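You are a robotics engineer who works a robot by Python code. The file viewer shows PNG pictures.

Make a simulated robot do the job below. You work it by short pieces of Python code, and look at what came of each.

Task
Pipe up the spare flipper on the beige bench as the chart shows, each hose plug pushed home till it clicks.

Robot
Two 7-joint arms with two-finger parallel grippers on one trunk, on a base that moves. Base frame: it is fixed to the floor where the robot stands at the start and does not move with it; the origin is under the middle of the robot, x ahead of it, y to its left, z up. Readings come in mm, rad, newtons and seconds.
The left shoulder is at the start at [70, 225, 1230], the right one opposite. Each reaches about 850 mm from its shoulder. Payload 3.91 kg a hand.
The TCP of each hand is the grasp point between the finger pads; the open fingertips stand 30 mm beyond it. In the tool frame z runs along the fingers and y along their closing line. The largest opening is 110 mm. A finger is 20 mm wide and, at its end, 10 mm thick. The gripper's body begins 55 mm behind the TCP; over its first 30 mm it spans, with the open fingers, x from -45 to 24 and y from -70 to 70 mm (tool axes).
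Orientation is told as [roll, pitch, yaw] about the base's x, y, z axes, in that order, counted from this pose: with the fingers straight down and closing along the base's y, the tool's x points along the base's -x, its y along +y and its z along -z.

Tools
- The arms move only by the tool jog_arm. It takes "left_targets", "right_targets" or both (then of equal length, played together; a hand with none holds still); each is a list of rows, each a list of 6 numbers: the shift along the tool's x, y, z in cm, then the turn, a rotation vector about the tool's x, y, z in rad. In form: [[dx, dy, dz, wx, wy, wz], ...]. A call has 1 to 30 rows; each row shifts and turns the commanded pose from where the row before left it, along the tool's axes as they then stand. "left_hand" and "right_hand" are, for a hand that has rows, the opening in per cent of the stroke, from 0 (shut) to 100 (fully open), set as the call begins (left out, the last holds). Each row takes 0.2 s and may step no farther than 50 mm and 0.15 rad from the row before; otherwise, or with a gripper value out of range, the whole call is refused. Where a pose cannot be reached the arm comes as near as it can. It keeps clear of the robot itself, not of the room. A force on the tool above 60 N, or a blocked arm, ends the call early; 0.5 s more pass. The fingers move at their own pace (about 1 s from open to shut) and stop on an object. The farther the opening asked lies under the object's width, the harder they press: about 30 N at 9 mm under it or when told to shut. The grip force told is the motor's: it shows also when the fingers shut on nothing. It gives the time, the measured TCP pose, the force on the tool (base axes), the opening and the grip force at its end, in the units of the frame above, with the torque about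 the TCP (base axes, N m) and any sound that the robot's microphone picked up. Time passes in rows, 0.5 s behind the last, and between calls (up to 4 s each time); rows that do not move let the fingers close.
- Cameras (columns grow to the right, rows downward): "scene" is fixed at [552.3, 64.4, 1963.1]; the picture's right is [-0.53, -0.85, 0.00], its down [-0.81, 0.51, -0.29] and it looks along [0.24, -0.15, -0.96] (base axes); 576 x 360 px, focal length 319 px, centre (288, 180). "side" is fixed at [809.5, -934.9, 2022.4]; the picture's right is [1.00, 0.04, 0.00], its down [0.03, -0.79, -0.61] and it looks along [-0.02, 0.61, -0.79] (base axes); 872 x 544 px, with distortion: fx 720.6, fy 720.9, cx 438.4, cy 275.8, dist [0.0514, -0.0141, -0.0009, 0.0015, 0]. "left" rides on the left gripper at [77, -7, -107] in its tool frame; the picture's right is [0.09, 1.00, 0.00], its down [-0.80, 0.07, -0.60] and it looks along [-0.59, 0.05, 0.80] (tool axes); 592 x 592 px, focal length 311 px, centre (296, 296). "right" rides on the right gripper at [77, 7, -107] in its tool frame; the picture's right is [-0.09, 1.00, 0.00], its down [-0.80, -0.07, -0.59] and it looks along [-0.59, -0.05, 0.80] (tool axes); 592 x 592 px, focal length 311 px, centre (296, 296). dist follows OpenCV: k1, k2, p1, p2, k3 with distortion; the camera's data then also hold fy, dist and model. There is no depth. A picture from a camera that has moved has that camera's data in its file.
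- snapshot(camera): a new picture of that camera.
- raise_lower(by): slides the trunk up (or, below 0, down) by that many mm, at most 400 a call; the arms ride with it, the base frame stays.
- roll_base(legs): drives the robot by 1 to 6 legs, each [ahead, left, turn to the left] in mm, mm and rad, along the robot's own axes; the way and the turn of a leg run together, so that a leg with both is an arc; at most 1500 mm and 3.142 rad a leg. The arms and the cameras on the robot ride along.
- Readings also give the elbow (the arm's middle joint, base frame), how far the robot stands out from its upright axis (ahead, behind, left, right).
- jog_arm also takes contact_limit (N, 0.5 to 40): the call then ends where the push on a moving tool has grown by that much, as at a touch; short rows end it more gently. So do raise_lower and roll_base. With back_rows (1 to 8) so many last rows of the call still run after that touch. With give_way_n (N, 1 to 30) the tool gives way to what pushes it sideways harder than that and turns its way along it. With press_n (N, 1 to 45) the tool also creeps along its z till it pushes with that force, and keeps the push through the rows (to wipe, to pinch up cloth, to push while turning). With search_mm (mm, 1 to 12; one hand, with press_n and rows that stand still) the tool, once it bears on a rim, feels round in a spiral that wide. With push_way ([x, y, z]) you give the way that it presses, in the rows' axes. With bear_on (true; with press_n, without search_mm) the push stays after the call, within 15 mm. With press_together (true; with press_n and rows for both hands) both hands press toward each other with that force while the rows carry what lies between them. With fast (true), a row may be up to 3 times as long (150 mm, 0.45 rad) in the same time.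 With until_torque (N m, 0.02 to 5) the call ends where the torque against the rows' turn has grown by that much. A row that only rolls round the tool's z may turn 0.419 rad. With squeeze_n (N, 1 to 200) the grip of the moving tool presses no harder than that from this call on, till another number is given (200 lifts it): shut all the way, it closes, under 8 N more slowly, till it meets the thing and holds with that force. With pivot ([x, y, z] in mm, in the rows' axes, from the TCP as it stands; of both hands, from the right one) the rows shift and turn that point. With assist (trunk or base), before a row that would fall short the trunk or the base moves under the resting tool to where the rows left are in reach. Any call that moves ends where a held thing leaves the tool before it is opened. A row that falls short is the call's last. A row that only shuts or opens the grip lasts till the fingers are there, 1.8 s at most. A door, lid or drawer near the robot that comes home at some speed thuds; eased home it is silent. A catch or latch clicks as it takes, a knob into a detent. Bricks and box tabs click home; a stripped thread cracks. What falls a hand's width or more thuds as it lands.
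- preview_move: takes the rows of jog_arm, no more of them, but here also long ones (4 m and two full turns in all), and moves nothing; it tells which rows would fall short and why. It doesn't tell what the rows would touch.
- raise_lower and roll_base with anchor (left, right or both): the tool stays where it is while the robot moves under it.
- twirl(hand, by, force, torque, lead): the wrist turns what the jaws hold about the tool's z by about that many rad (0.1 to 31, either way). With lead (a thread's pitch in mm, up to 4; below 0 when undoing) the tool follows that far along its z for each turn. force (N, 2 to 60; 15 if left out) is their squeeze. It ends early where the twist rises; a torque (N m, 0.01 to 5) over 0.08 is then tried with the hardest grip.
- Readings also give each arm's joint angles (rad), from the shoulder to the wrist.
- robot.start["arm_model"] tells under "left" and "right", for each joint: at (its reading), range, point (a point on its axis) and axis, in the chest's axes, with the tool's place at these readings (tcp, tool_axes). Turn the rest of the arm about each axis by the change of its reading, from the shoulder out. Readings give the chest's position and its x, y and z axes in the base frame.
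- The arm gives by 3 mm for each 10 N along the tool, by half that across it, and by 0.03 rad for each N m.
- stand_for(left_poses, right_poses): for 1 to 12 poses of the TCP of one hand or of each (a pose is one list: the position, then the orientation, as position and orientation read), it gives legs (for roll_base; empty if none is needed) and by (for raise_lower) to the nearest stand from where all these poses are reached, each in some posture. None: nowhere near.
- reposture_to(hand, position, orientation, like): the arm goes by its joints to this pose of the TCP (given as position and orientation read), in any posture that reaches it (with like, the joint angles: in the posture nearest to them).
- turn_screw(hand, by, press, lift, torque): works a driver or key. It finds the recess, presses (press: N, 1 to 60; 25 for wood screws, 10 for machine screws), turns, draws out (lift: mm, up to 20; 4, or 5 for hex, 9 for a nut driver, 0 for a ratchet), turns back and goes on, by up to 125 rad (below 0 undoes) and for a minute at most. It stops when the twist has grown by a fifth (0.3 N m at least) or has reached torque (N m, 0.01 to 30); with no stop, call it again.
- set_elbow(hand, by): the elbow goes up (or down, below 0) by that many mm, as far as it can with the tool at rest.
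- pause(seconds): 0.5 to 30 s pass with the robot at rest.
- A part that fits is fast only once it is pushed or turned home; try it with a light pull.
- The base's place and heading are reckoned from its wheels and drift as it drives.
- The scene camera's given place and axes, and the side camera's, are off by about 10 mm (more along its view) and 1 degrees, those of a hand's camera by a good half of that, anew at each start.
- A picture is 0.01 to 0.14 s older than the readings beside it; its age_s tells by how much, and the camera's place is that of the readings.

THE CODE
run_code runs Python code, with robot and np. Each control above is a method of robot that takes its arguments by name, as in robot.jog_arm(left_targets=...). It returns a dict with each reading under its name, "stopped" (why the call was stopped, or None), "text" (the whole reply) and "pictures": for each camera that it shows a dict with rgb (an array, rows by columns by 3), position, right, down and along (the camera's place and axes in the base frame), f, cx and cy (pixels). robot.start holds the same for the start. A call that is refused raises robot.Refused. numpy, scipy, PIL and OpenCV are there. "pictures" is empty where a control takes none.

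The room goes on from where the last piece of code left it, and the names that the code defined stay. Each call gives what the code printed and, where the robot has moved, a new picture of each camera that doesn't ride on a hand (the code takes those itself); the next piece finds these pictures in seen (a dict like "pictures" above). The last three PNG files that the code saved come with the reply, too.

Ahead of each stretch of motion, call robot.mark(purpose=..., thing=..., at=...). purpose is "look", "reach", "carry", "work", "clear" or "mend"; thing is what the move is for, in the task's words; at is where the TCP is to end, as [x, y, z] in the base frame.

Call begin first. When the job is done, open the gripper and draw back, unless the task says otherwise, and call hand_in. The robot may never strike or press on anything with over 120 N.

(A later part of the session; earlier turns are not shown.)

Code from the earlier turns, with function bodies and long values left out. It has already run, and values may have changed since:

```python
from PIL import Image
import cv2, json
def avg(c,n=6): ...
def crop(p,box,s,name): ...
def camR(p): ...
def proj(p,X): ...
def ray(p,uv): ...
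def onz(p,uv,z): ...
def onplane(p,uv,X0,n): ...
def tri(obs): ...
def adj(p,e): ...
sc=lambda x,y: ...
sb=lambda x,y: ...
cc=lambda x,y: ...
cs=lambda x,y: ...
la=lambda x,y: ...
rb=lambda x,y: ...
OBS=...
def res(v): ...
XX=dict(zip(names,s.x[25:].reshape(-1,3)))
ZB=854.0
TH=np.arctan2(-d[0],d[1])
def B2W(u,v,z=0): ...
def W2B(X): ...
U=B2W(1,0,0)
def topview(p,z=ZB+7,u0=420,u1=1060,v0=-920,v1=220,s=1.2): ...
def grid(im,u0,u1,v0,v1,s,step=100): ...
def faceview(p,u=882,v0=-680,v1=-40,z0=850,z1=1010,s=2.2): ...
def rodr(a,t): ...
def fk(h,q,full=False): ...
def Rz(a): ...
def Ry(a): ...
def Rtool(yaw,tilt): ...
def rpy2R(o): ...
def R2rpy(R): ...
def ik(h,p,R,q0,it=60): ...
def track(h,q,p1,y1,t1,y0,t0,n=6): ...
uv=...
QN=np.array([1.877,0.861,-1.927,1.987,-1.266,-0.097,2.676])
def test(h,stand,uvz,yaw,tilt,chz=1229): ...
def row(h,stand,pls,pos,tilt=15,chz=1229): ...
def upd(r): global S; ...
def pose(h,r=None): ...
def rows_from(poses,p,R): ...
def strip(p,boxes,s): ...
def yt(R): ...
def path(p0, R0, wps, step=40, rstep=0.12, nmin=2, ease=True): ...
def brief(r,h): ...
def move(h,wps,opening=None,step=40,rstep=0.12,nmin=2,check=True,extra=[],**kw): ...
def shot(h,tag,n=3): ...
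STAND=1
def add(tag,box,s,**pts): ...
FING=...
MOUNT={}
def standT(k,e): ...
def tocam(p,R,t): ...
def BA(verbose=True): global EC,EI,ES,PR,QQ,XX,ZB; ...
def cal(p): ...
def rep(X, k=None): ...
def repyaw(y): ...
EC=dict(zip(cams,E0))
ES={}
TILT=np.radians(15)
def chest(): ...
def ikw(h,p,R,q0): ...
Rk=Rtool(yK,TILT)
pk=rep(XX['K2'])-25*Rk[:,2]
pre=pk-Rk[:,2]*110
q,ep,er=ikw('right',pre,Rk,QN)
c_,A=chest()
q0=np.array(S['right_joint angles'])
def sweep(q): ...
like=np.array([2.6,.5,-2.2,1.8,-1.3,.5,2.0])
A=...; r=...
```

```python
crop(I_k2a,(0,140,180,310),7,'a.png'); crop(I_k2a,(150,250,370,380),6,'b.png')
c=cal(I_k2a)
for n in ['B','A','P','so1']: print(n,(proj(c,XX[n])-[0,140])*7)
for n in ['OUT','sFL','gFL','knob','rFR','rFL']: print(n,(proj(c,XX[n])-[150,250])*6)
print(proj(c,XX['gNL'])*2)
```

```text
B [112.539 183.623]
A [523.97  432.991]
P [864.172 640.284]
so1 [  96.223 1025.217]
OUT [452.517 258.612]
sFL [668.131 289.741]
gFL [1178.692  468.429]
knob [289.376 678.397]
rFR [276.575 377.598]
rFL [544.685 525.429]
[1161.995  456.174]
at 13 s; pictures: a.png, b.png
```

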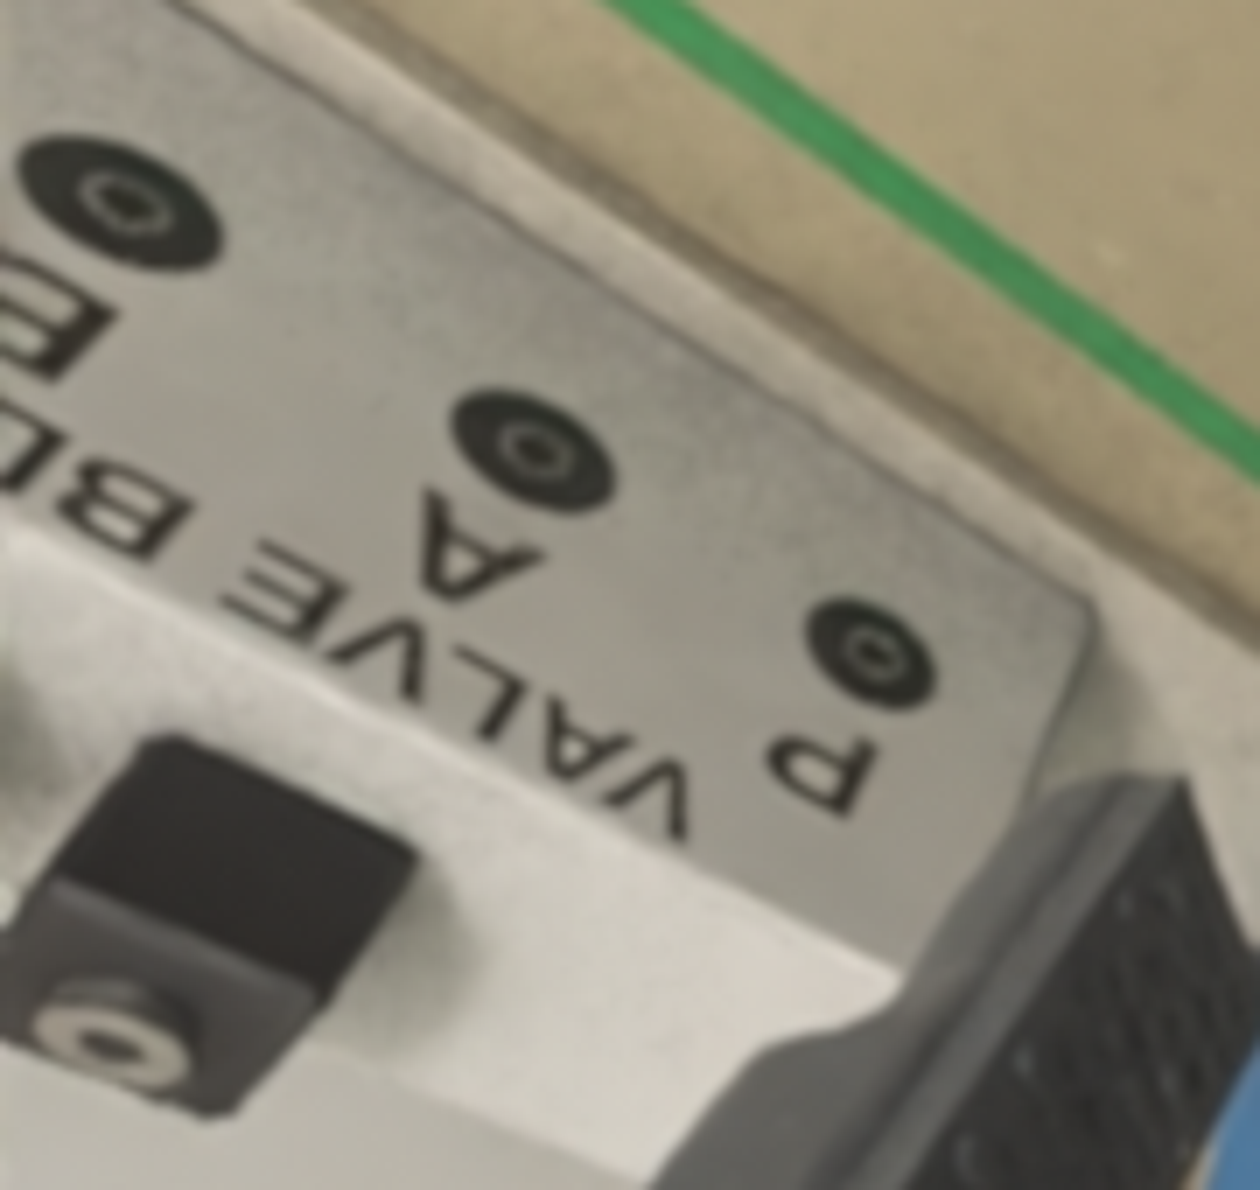

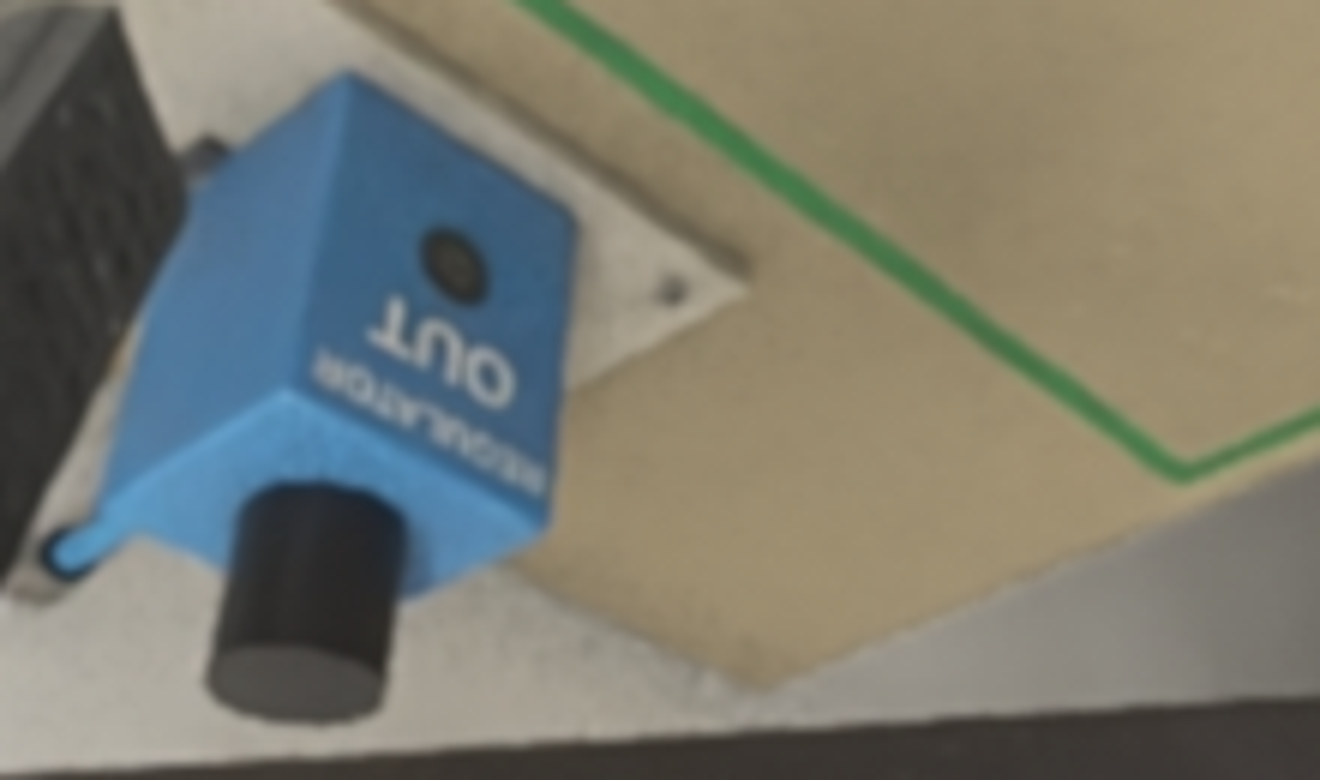

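```python
add('k2a',(0,140),7,B=(125,204),A=(536,452),P=(873,654),so1=(111,1047))
add('k2a',(150,250),6,OUT=(455,266),sFL=(671,291),gFL=(1183,474),knob=(296,684),rFR=(289,394),rFL=(549,526))
add('k2a',(0,0),2,gNL=(1164,455))
BA()
Rk=Rtool(repyaw(TH+np.radians(84)),TILT); pk=rep(XX['K2'])-25*Rk[:,2]
pre=pk-Rk[:,2]*60
robot.mark(purpose='reach',thing='black hose plug',at=pk.round(0).tolist())
r=move('right',[(pk-Rk[:,2]*130+B2W(0,-40),Rk),(pre,Rk)],opening=34)
shot('right','k2b',6); crop(I_k2b,(0,0,592,400),2,'a.png')
uv=proj(cal(I_k2b),XX['K2']); print(uv, proj(cal(I_k2b),XX['K1']))
b=(int(uv[0])-70,int(uv[1])-60,int(uv[0])+110,int(uv[1])+110); print(b); crop(I_k2b,b,7,'b.png')
```

```text
cost 55.132144126305256 ZB 847.4656872156838 PR 7.491294833311022
{'scene': [0.9655, -5.1414, -19.6321, 0.0048, 0.0007, -0.0027], 'side': [2.656, 6.8206, 5.8244, 0.0023, 0.0029, -0.0031], 'left': [-1.0774, -2.5705, 1.7522, 0.0015, -0.0004, -0.0046], 'right': [0.6922, -2.6112, 12.8057, -0.0026, 0.0051, 0.0015]}
{1: array([ 2.966, -3.855,  0.015]), 0: array([0., 0., 0.])}
  resid gFL [('side', [-1.7, -1.1])]
  resid knob [('side', [-0.5, 1.6])]
  resid GRIP [('side', [-0.1, 1.9])]
left [[0.2, -0.9], [0.2, 2.0], [0.3, -1.2], [-1.4, 0.7]]
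right [[-0.5, -0.5], [1.0, 0.8], [-0.1, -0.9], [-0.4, 1.3]]
{'OUT': [885.2, -90.4, 896.4], 'P': [885.0, -235.9, 896.4], 'A': [884.9, -286.0, 896.4], 'B': [884.9, -336.2, 896.2], 'C': [884.7, -386.4, 896.2], 'GRIP': [883.9, -534.0, 896.7], 'BACK': [884.7, -587.2, 896.2], 'TURN': [885.1, -640.0, 895.6]}
t=16.1 stop=None p=[617.3 278.8 937.9] yaw=101.7 tilt=15.0 rpy=[-0.006, -0.261, 1.776] F=[0.2, -0.3, 0.7] w=33.7 g=0.0 q=[1.885, -0.047, -2.044, 1.618, -0.813, 0.199, 1.925]
[296.091 215.733] [359.382 213.737]
(226, 155, 406, 325)
at 16 s; pictures: scene, side, a.png, b.png
```

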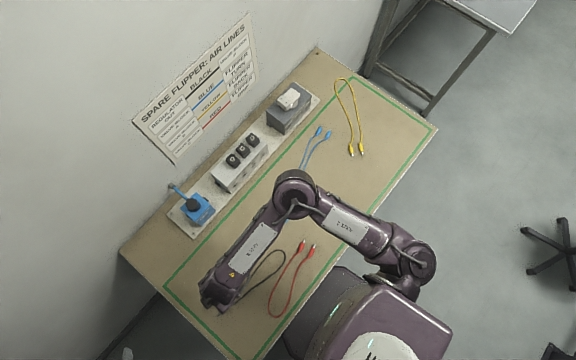

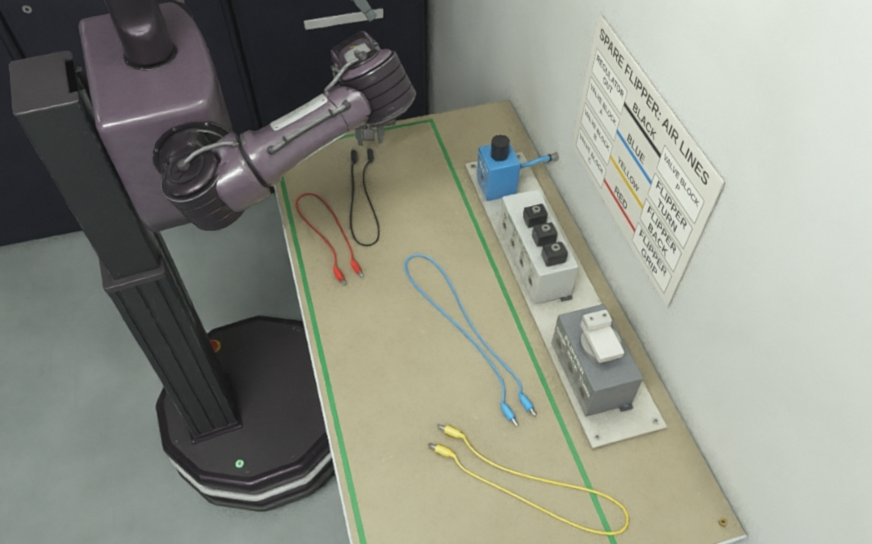

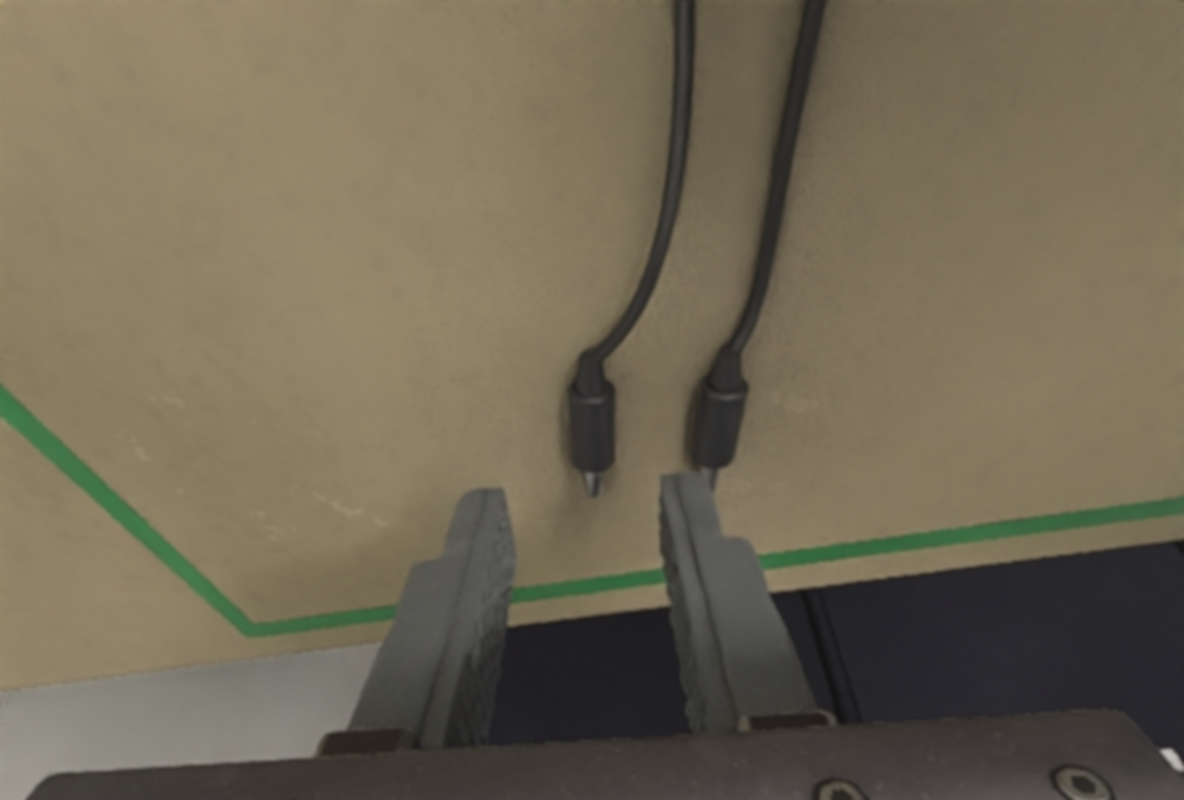

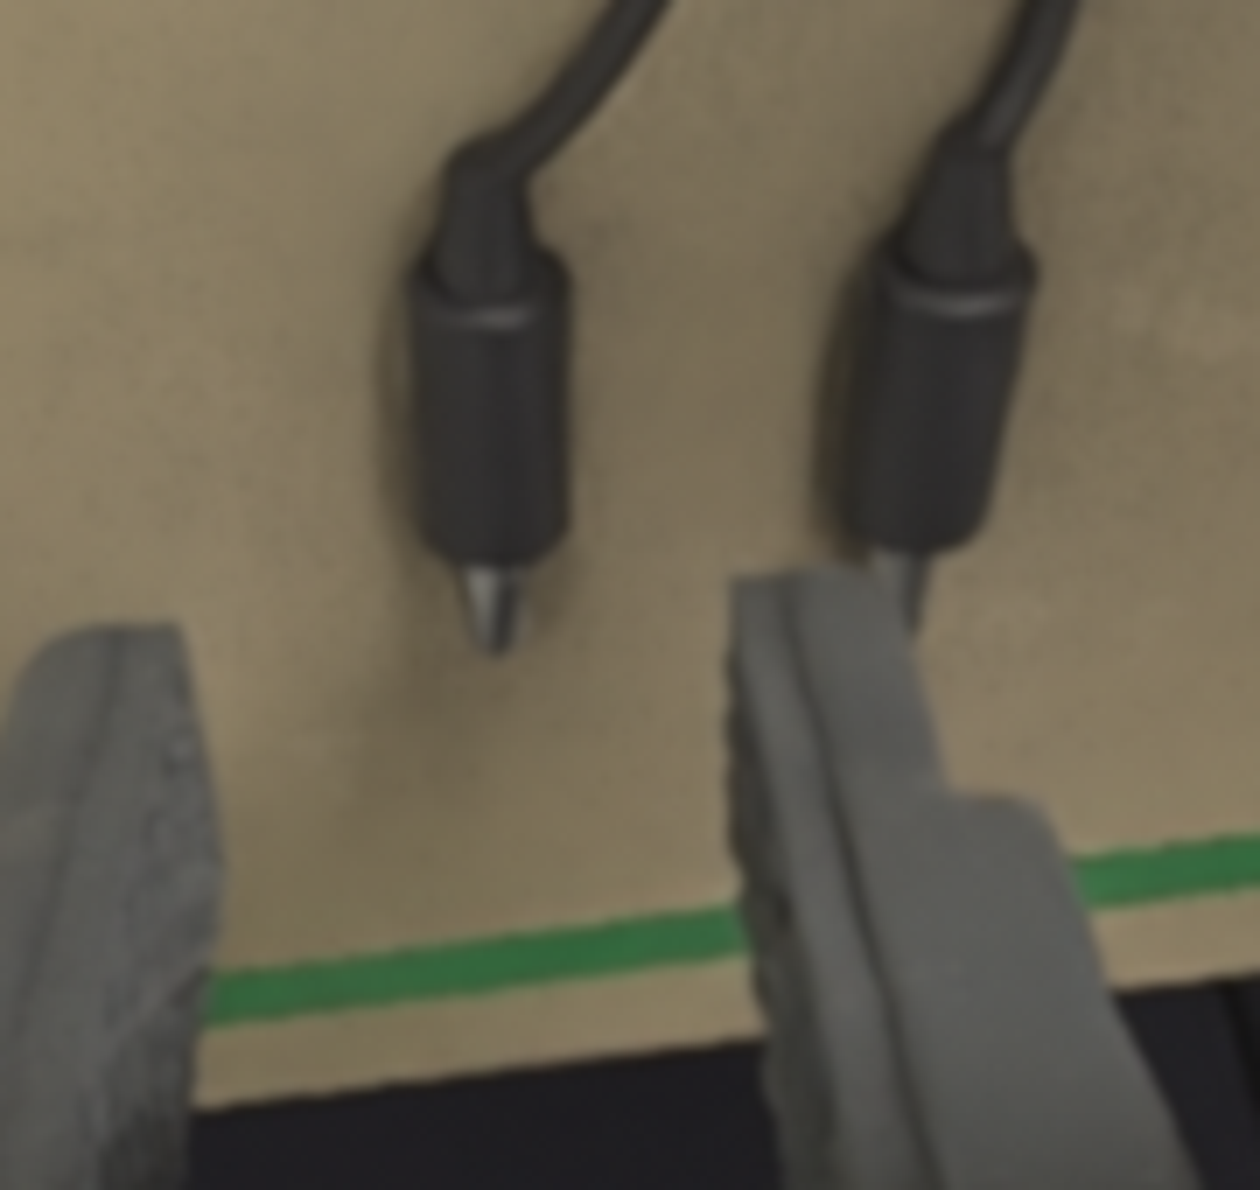

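```python
bx=(226,155)
add('k2b',bx,7,K2=(491,403),K1=(938,390))
add('k2b',(0,0),2,gFL=(249,629))
FING['right']=[((9.3*np.sign(f[0][0]),)+f[0][1:],f[1]) for f in FING['right']]+[((9.3,-16.9,30),(226+180/7,155+623/7)),((9.3,16.9,30),(226+732/7,155+577/7))]
FING['left']=[((9.3*np.sign(f[0][0]),)+f[0][1:],f[1]) for f in FING['left']]
PR=7
BA()
c=QQ['k2b']; px=lambda x,y,b=bx,s=7:(b[0]+x/s,b[1]+y/s)
z=ZB+6.8
pts={k:onz(c,px(*v),z) for k,v in dict(relief=(483,170),rear=(490,277),front=(493,522),tip=(497,652),l=(411,350),r=(571,342),pl=(465,572),pr=(528,568)).items()}
for k in pts: print(k,W2B(pts[k]).round(1))
dd=pts['tip']-pts['rear']; print(np.degrees(np.arctan2(dd[1],dd[0])-TH), W2B(XX['K2']))
```

```text
cost 52.65872380173751 ZB 847.768405415081 PR 7.619270731313588
{'scene': [1.0475, -4.2654, -17.7258, 0.005, 0.0011, -0.0043], 'side': [2.3344, 6.1801, 8.1509, 0.002, 0.0025, -0.0043], 'left': [-0.8338, -2.1908, 2.1694, 0.0034, -0.0022, -0.0063], 'right': [0.7303, -2.3505, 13.4086, -0.0019, 0.0051, 0.0009]}
{1: array([ 1.691, -3.73 ,  0.015]), 0: array([0., 0., 0.])}
  resid R2 [('left', [1.3, -0.2])]
  resid gFL [('side', [-1.6, -1.2])]
  resid knob [('side', [-0.5, 1.6])]
  resid GRIP [('side', [-0.1, 1.9])]
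left [[0.3, -0.0], [-0.1, 0.4], [0.4, -0.1], [-0.6, -0.4]]
right [[-0.5, 0.3], [0.1, -0.7], [0.2, -0.0], [0.2, -0.3], [1.0, 0.1], [-1.6, 0.5]]
{'OUT': [883.6, -90.5, 896.8], 'P': [883.6, -235.5, 896.7], 'A': [883.6, -285.5, 896.7], 'B': [883.6, -335.6, 896.5], 'C': [883.6, -385.8, 896.6], 'GRIP': [882.9, -533.2, 897.0], 'BACK': [883.8, -586.3, 896.5], 'TURN': [884.3, -639.0, 896.0]}
relief [669.3  69.5 854.6]
rear [670.5  79.  854.6]
front [674.9 103.8 854.6]
tip [677.5 119.5 854.6]
l [678.3  84.5 854.6]
r [665.   86.4 854.6]
pl [678.6 109.  854.6]
pr [672.8 109.8 854.6]
80.19193047446439 [672.676  90.741 855.197]
at 16 s; pictures: none, as the robot has not moved
```

```python
RP=6.8
def grasp_pose(ctr,yaw,tilt=TILT,back=1.5,clear=0.7):
    # ctr: middle of plug body (true frame); returns TCP pose in the reckoned frame
    R=Rtool(repyaw(yaw),tilt); d=np.array([np.cos(yaw),np.sin(yaw),0])
    g=rep(ctr-d*back); hz=ZB+clear+30*np.cos(tilt)+10*np.sin(tilt)
    return g-R[:,2]*(hz-g[2])/np.cos(tilt),R
ctr=(pts['rear']+pts['front'])/2; yk=np.arctan2(dd[1],dd[0])
pg,Rg=grasp_pose(ctr,yk); print(pg)
robot.mark(purpose='reach',thing='black hose plug',at=pg.round(0).tolist())
r=move('right',[(pg+[0,0,5],Rg)],opening=30,step=25)
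shot('right','k2c',4); crop(I_k2c,(206,180,386,350),7,'b.png')
print((proj(cal(I_k2c),[pts['rear'],pts['front'],pts['tip']])-[206,180])*7)
```

```text
[612.622 291.539 880.034]
t=17.4 stop=None p=[611.7 292.3 883.9] yaw=98.0 tilt=14.8 rpy=[0.006, -0.258, 1.709] F=[0.7, 0.1, -1.4] w=29.5 g=0.1 q=[1.775, -0.131, -2.108, 1.51, -0.768, 0.145, 1.96]
[[605.827 415.816]
 [634.682 690.562]
 [652.315 829.289]]
at 17 s; pictures: scene, side, b.png
```

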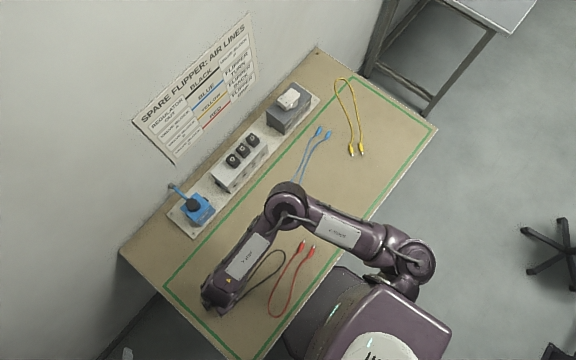

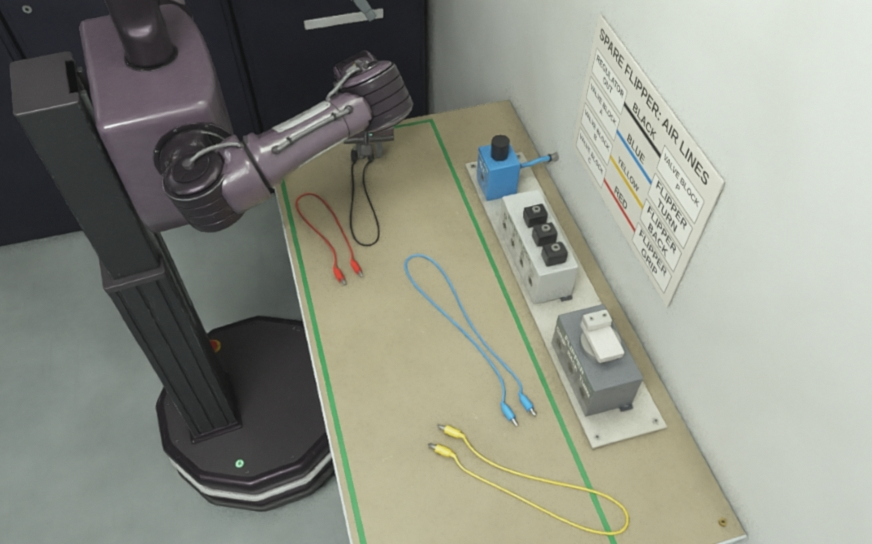

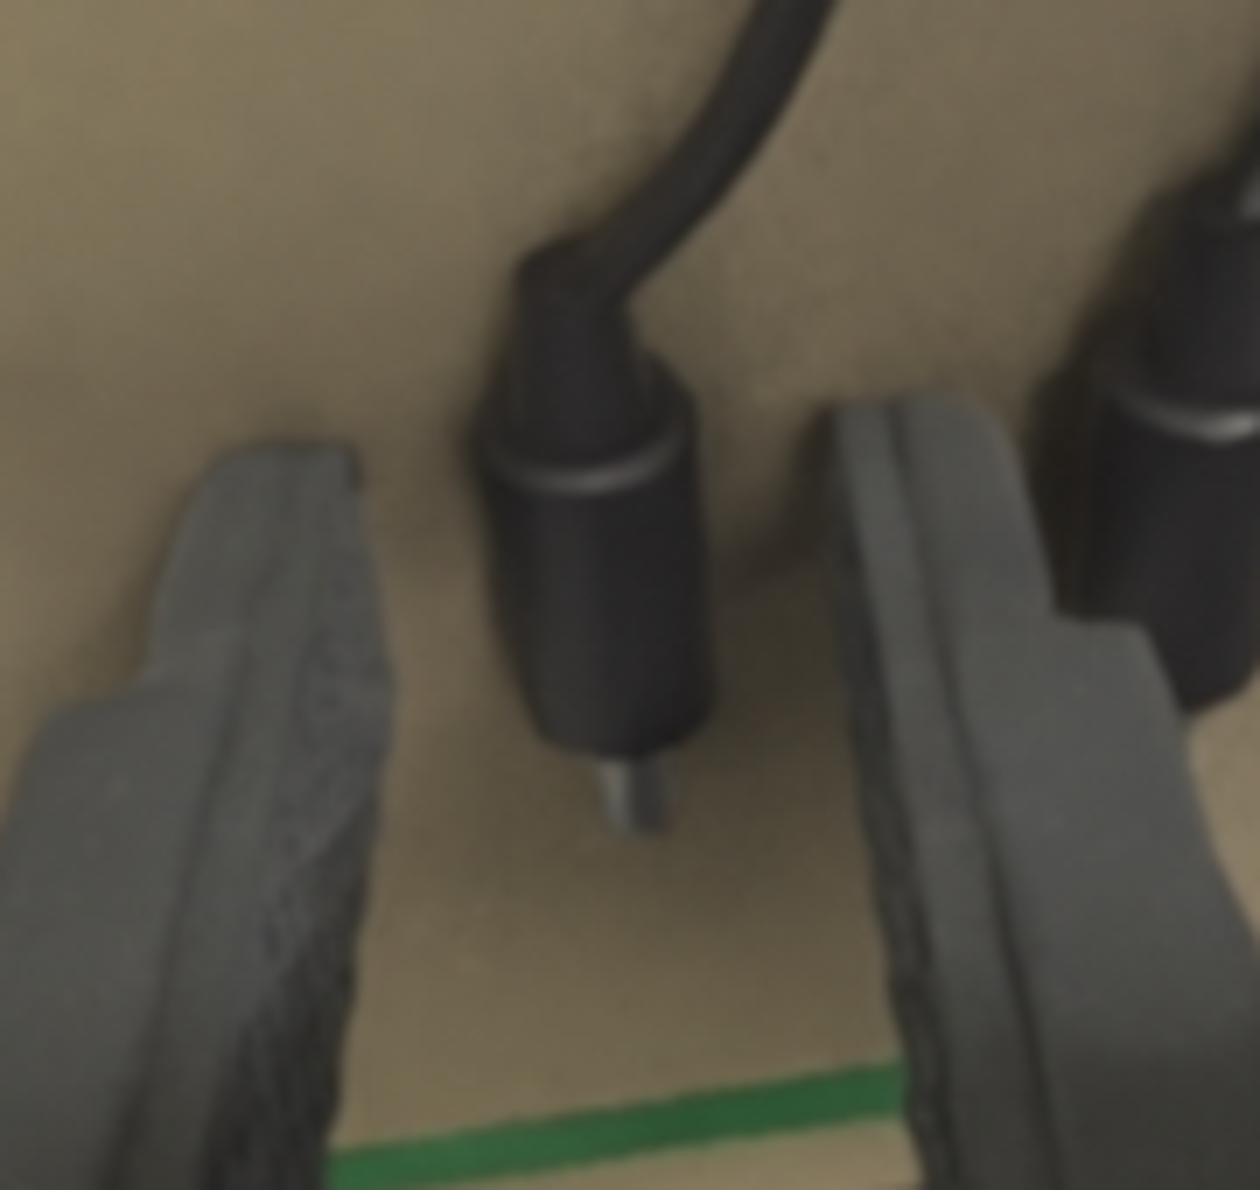

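```python
def wrow(h,d): 
    p,R=pose(h); return [float(x) for x in np.r_[R.T@np.array(d,float)/10,0,0,0]]
Z6=[0.]*6
r=upd(robot.jog_arm(right_targets=[wrow('right',[0,0,-1.5])]*6+[wrow('right',[0,0,0.8])],contact_limit=4,back_rows=1)); brief(r,'right'); print(r['text'])
```

```text
t=19.1 stop=None p=[612.9 292.  881.2] yaw=98.1 tilt=14.9 rpy=[0.006, -0.26, 1.71] F=[-1.0, 0.3, -0.6] w=29.5 g=0.2 q=[1.77, -0.129, -2.11, 1.508, -0.766, 0.141, 1.955]
t: 19.1
left_position: [580.4, 553.9, 1101.9]
left_orientation: [-0.001, -0.498, 0.4]
left_contact_force: [-0.7, 0.5, 0.0]
left_ft_torque: [-0.02, 0.02, 0.02]
left_width: 110.2
left_gripper_force: 0.0
left_joint angles: [2.501, 1.417, -2.215, 1.955, -1.342, -0.023, 2.082]
left_elbow: [179.5, 511.1, 1273.3]
right_position: [612.9, 292.0, 881.2]
right_orientation: [0.006, -0.26, 1.71]
right_contact_force: [-1.0, 0.3, -0.6]
right_ft_torque: [-0.02, 0.01, -0.03]
right_width: 29.5
right_gripper_force: 0.2
right_joint angles: [1.77, -0.129, -2.11, 1.508, -0.766, 0.141, 1.955]
right_elbow: [672.7, -24.1, 1281.2]
right joints allow a turn about the tool's z of: [1.571, -1.571]
a touch in row 4; it went on from row 7
trunk travel left (down, up): [-726.0, 214.0]
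robot x, y, heading: [279.2, -10.9, 0.402]
stands out: [522.0, 265.0, 591.0, 284.0]
chest position: [280.4, -5.2, 1231.2]
chest axes: [[0.9203, 0.3912, -0.0038], [-0.3912, 0.9203, -0.0024], [0.0025, 0.0037, 1.0]]
at 19 s; pictures: scene, side
```

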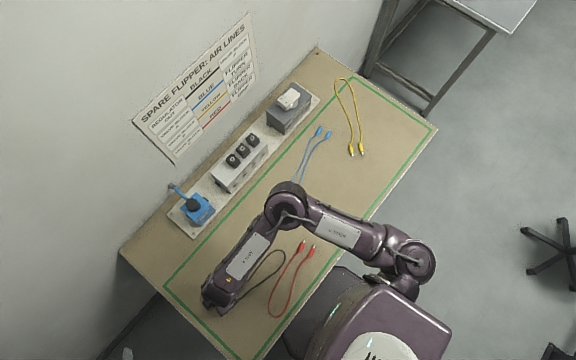

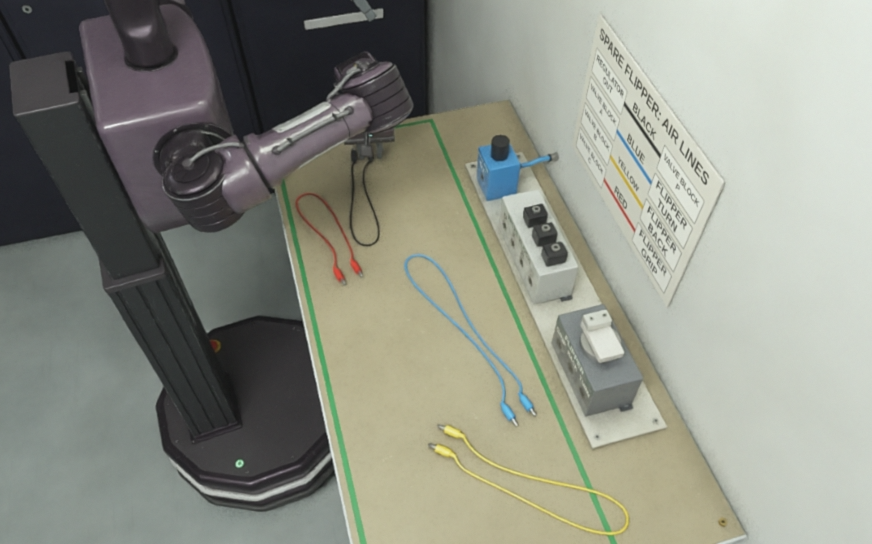

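```python
r=upd(robot.jog_arm(right_targets=[Z6],right_hand=0)); brief(r,'right')
shot('right','k2d',4); crop(I_k2d,(206,180,386,350),7,'b.png')
```

```text
t=20.1 stop=None p=[611.8 291.3 882.3] yaw=98.1 tilt=15.0 rpy=[0.004, -0.262, 1.711] F=[-0.4, 0.0, 0.2] w=12.6 g=29.6 q=[1.77, -0.127, -2.108, 1.513, -0.766, 0.134, 1.957]
at 20 s; pictures: scene, side, b.png
```

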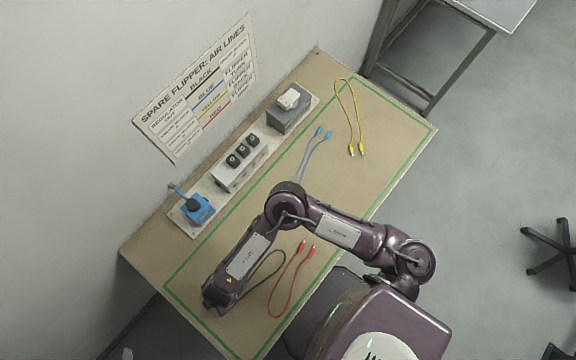

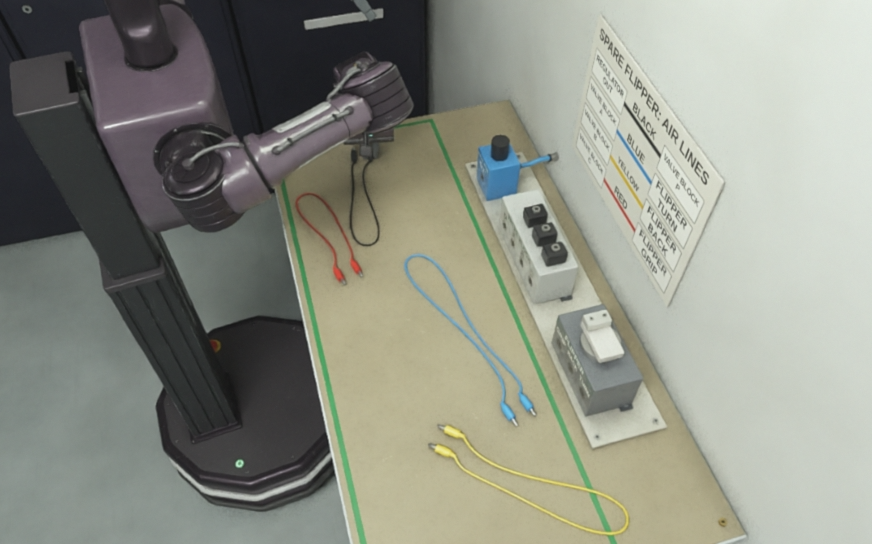

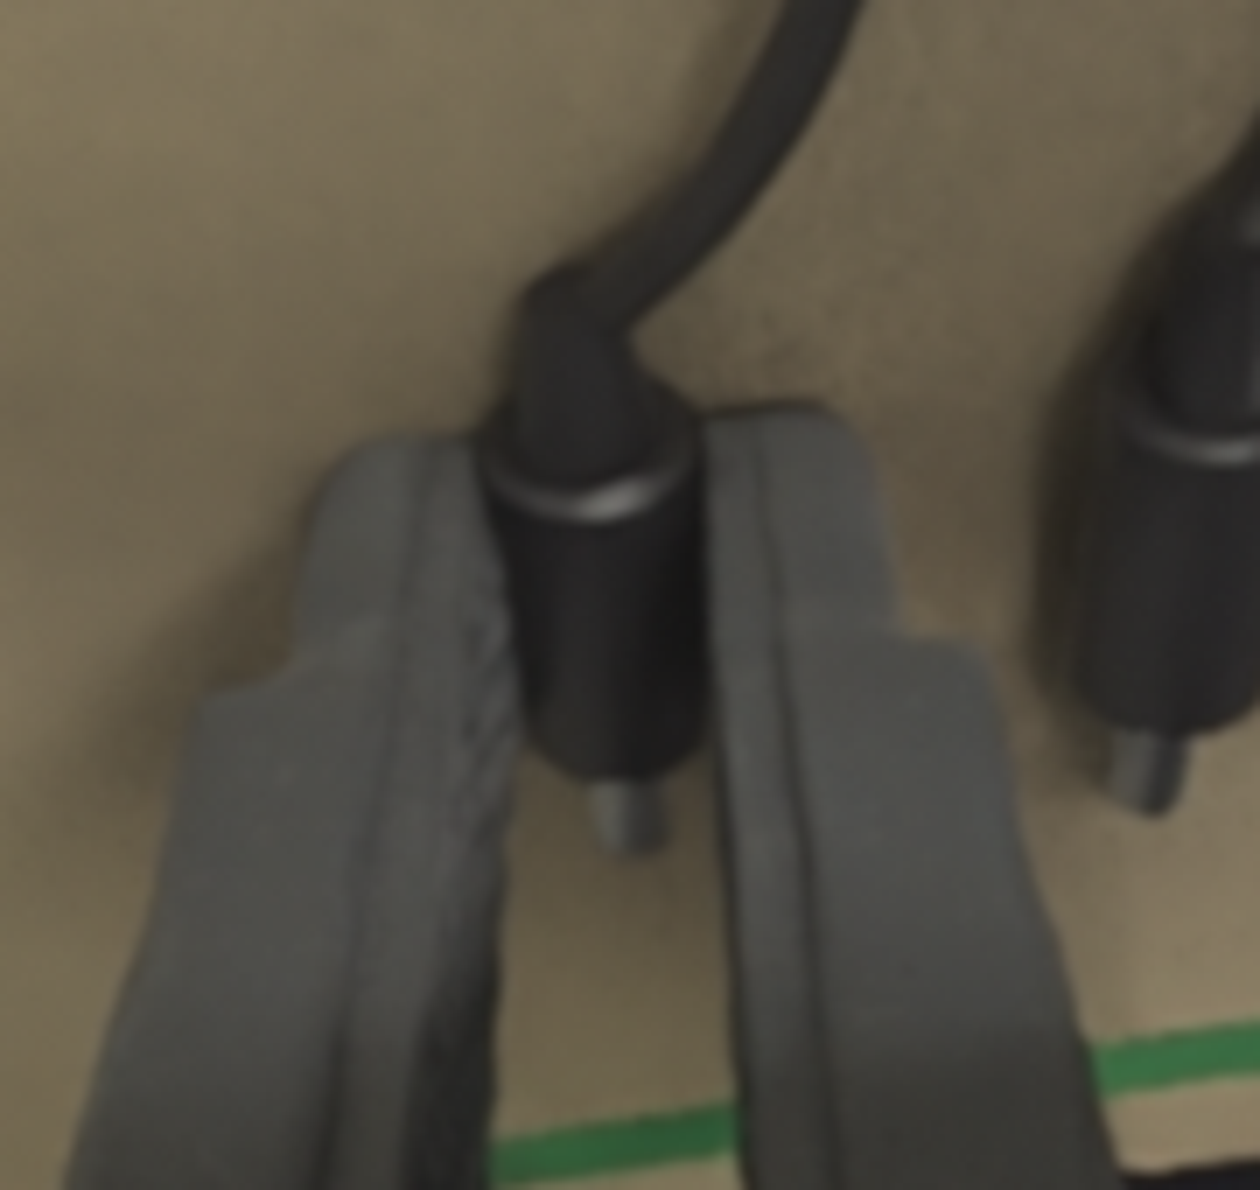

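```python
ZB=848.4
def tru(X,k=None):
    k=STAND if k is None else k; R,t=standT(k,ES.get(k,np.zeros(3))); return R@np.asarray(X,float)+t
def toolcam(h): return adj(MOUNT[h],EC[h])
def plug_in_tool(I,tip_px,zaxis=None):
    # tip of the pin in the tool frame, from a picture taken while the plug still lies on the bench
    p,R=I['tcp']; m=toolcam(I['h']); n=R.T@np.array([0,0,1.]); z=(ZB+RP if zaxis is None else zaxis)
    return onplane(m,tip_px,n*(z-p[2]),n), R.T@np.array([np.cos(yt(R)[0]),np.sin(yt(R)[0]),0])
cp=lambda x,y:(206+x/7,180+y/7)
tipT,axT=plug_in_tool(I_k2d,cp(632,845)); print(tipT,axT, plug_in_tool(I_k2d,cp(590,445))[0], plug_in_tool(I_k2d,cp(615,712))[0])
print(plug_in_tool(I_k2c,cp(637,822))[0])
def at_tip(u,v,z,yawdeg,tipT,tilt=TILT):
    R=Rtool(repyaw(TH+np.radians(yawdeg)),tilt); return rep(B2W(u,v,z))-R@tipT,R
def at_grip(u,v,z,yawdeg,tilt=TILT): return at_tip(u,v,z,yawdeg,np.array([0,0,26.5]),tilt)
tipT[1]=0
Pp=W2B(XX['P'])
wps=[at_grip(682,84,895,78),at_grip(765,-10,915,45),at_grip(812,-160,907,12),at_tip(Pp[0]-14,Pp[1],Pp[2],0,tipT)]
robot.mark(purpose='carry',thing='black hose plug to valve block P',at=at_tip(Pp[0]+15,Pp[1],Pp[2],0,tipT)[0].round(0).tolist())
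r=move('right',wps,step=32,rstep=0.11)
shot('right','k2e',4); crop(I_k2e,(206,180,386,350),7,'b.png'); crop(I_k2e,(0,0,592,400),2,'a.png')
print((proj(cal(I_k2e),XX['P'])-[206,180])*7)
```

```text
[-28.283  -0.688  35.639] [-0.966 -0.     0.259] [10.486 -0.003 25.246] [-13.48   -0.638  31.67 ]
[-27.037  -0.195  36.816]
t=24.0 stop=None p=[862.8  37.3 924.1] yaw=17.6 tilt=15.1 rpy=[-0.007, -0.263, 0.309] F=[-0.5, 0.4, 0.4] w=12.6 g=29.9 q=[1.831, 0.623, -2.091, 1.66, -1.077, -0.065, 2.688]
[660.205 971.556]
at 24 s; pictures: scene, side, b.png, a.png
```

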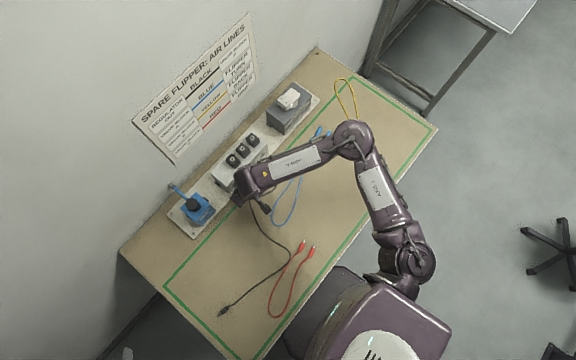

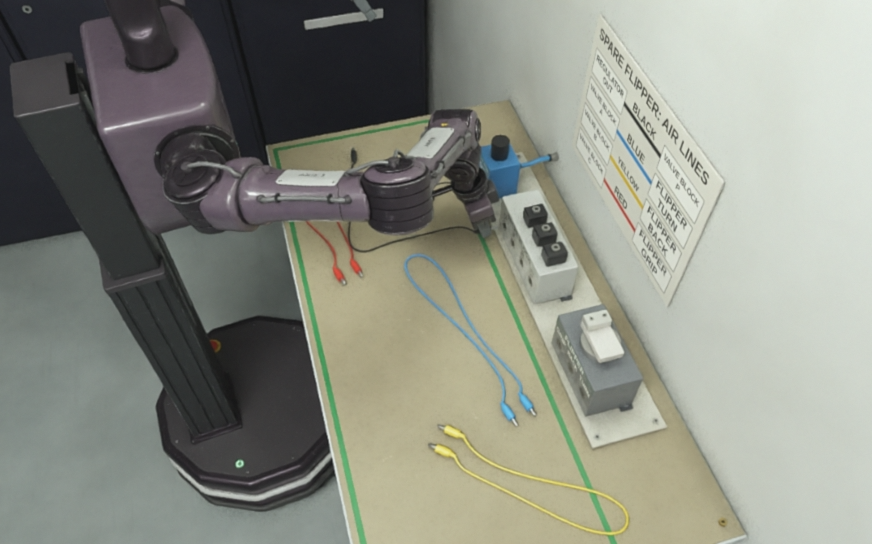

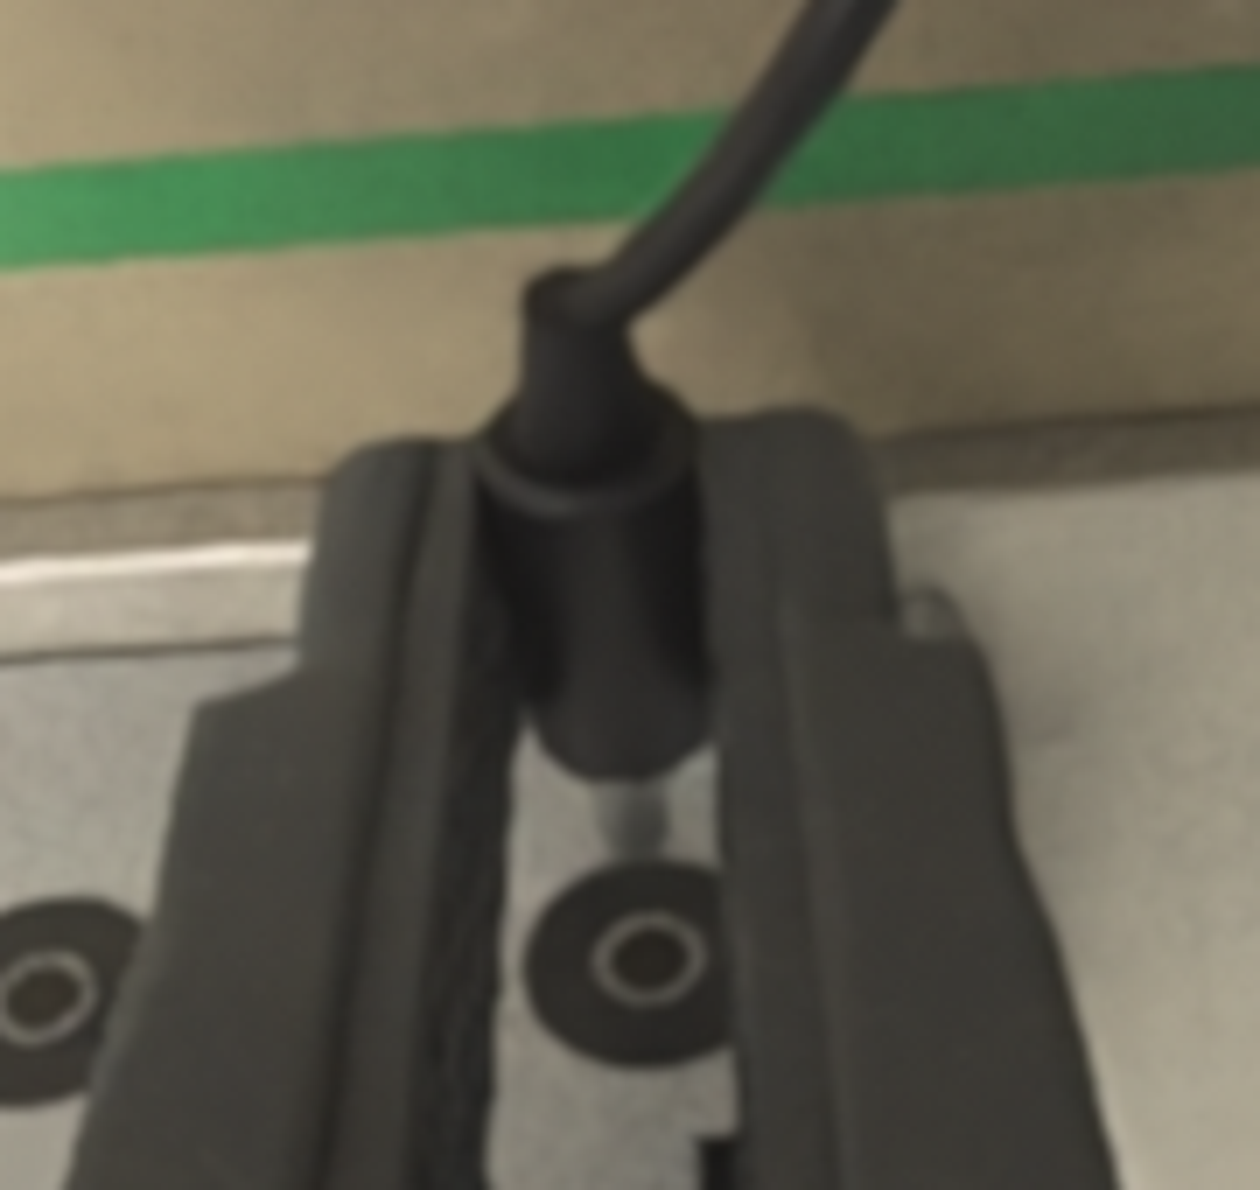

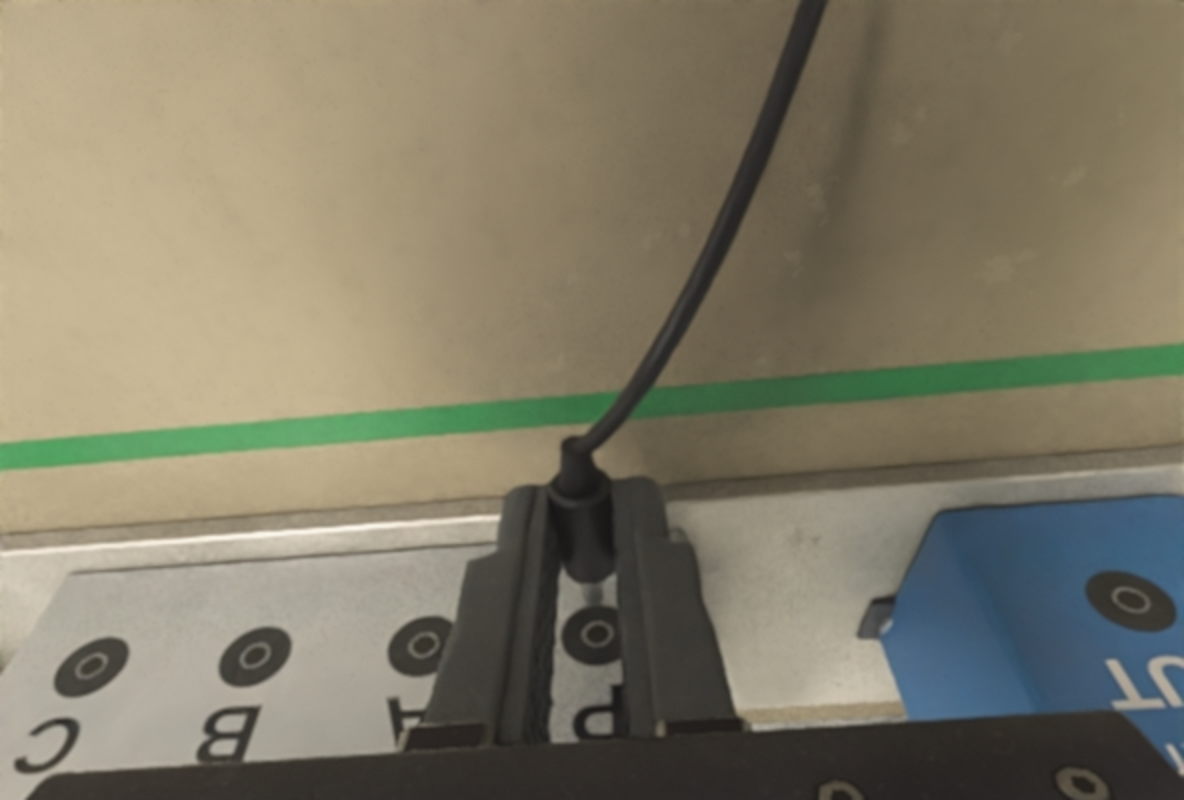

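```python
from scipy import ndimage as ndi
def rect_face(c,X,half=14,s=10):
    g=(np.arange(-half*s,half*s+1))/s; vv,zz=np.meshgrid(-g,-g)
    Xs=X+vv[...,None]*B2W(0,1)+zz[...,None]*np.array([0,0,1.])
    uv=proj(c,Xs.reshape(-1,3)).reshape(*vv.shape,2).astype(np.float32)-0.5
    return cv2.remap(c['rgb'],uv[...,0],uv[...,1],cv2.INTER_CUBIC),Xs
def find_ring(I,n,half=14,s=10,rad=4.1):
    c=cal(I); im,Xs=rect_face(c,XX[n],half,s); g=im.astype(np.float32).mean(2)
    k=np.arange(-62,63)/s; rr=np.hypot(*np.meshgrid(k,k))
    T=np.exp(-(rr-rad)**2/(2*.6**2)).astype(np.float32); M=(rr<=6.2).astype(np.float32)
    sc_=cv2.matchTemplate(g,T,cv2.TM_CCOEFF_NORMED,mask=M); sc_[~np.isfinite(sc_)]=0
    iy,ix=np.unravel_index(sc_.argmax(),sc_.shape); X=Xs[iy+62,ix+62]
    im=im.copy(); cv2.circle(im,(int(ix+62),int(iy+62)),int(rad*s),(255,0,0),1)
    return proj(c,X),float(sc_.max()),im,W2B(X)-W2B(XX[n])
def rings(I,ns):
    ims=[]
    for n in ns:
        uv,s_,im,d=find_ring(I,n); print(n,uv.round(1),round(s_,2),d.round(1)); ims.append(im)
        if s_>0.6: add(I['tag'],(0,0),1,**{n:uv})
    Image.fromarray(np.hstack(ims)).save('c.png')
rings(I_k2e,['OUT','P','A','B','C'])
EXTRA=[lambda D,zb,ec,es:[(zb-848.5)/0.7]]
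BA()
def port_in_tool(I,n):
    uv=[o[1] for o in OBS[n] if o[0]==I['tag']][0]
    m=toolcam(I['h']); c=QQ[I['tag']]
    X=onplane(c,uv,XX[n],U); Xc=camR(c).T@(X-c['position']); Rc=camR(m)@camR(c).T
    return m['position']+camR(m)@Xc, Rc@U, Rc@B2W(0,1), Rc@np.array([0,0,1.])
def offs(I,n,tipT):
    Xt,a,b,cz=port_in_tool(I,n); d=Xt-tipT; print('port in tool',Xt,'normal',a); return np.array([d@a,d@b,d@cz])
tipT=plug_in_tool(I_k2d,cp(632,838))[0]; print(tipT)
print(offs(I_k2e,'P',tipT))
```

```text
OUT [565.7 300.1] 0.89 [ 0.  -1.1 -1.3]
P [298.8 317. ] 0.89 [ 0.  -0.8 -1.3]
A [212.  322.4] 0.88 [ 0.  -0.9 -1.3]
B [127.7 327.7] 0.9 [ 0.  -0.9 -1.2]
C [ 45.8 333. ] 0.88 [-0.  -0.8 -1.1]
cost 54.1536927212983 ZB 848.0348688836887 PR 7.294454566455735
{'scene': [0.5715, -3.9445, -18.3624, 0.0054, 0.0018, -0.004], 'side': [3.2792, 6.0764, 6.8678, 0.0016, 0.0019, -0.0033], 'left': [-0.7298, -2.1369, 2.1496, 0.0037, -0.0028, -0.0065], 'right': [0.796, -2.226, 13.2277, -0.0012, 0.0046, 0.0018]}
{1: array([ 1.951, -4.1  ,  0.016]), 0: array([0., 0., 0.])}
  resid R1 [('scene', [0.4, -1.3])]
  resid R2 [('left', [1.3, -0.2])]
  resid gFL [('side', [-1.7, -1.3])]
  resid knob [('side', [-0.5, 1.6])]
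  resid GRIP [('side', [-0.1, 2.0])]
left [[0.3, -0.1], [-0.1, 0.4], [0.4, -0.1], [-0.6, -0.4]]
right [[-0.4, 0.4], [0.3, -0.7], [-0.0, -0.1], [0.1, -0.4], [1.1, 0.1], [-1.7, 0.5]]
{'OUT': [884.1, -90.6, 895.8], 'P': [883.8, -235.8, 895.9], 'A': [883.8, -285.8, 895.9], 'B': [883.9, -336.0, 895.7], 'C': [883.9, -386.2, 895.8], 'GRIP': [883.1, -533.9, 896.2], 'BACK': [883.9, -587.0, 895.8], 'TURN': [884.4, -639.7, 895.3]}
[-27.84   -0.666  35.899]
port in tool [-42.916  -0.496  39.481] normal [-0.966  0.001  0.259]
[15.49   0.153  0.439]
at 24 s; pictures: c.png
```

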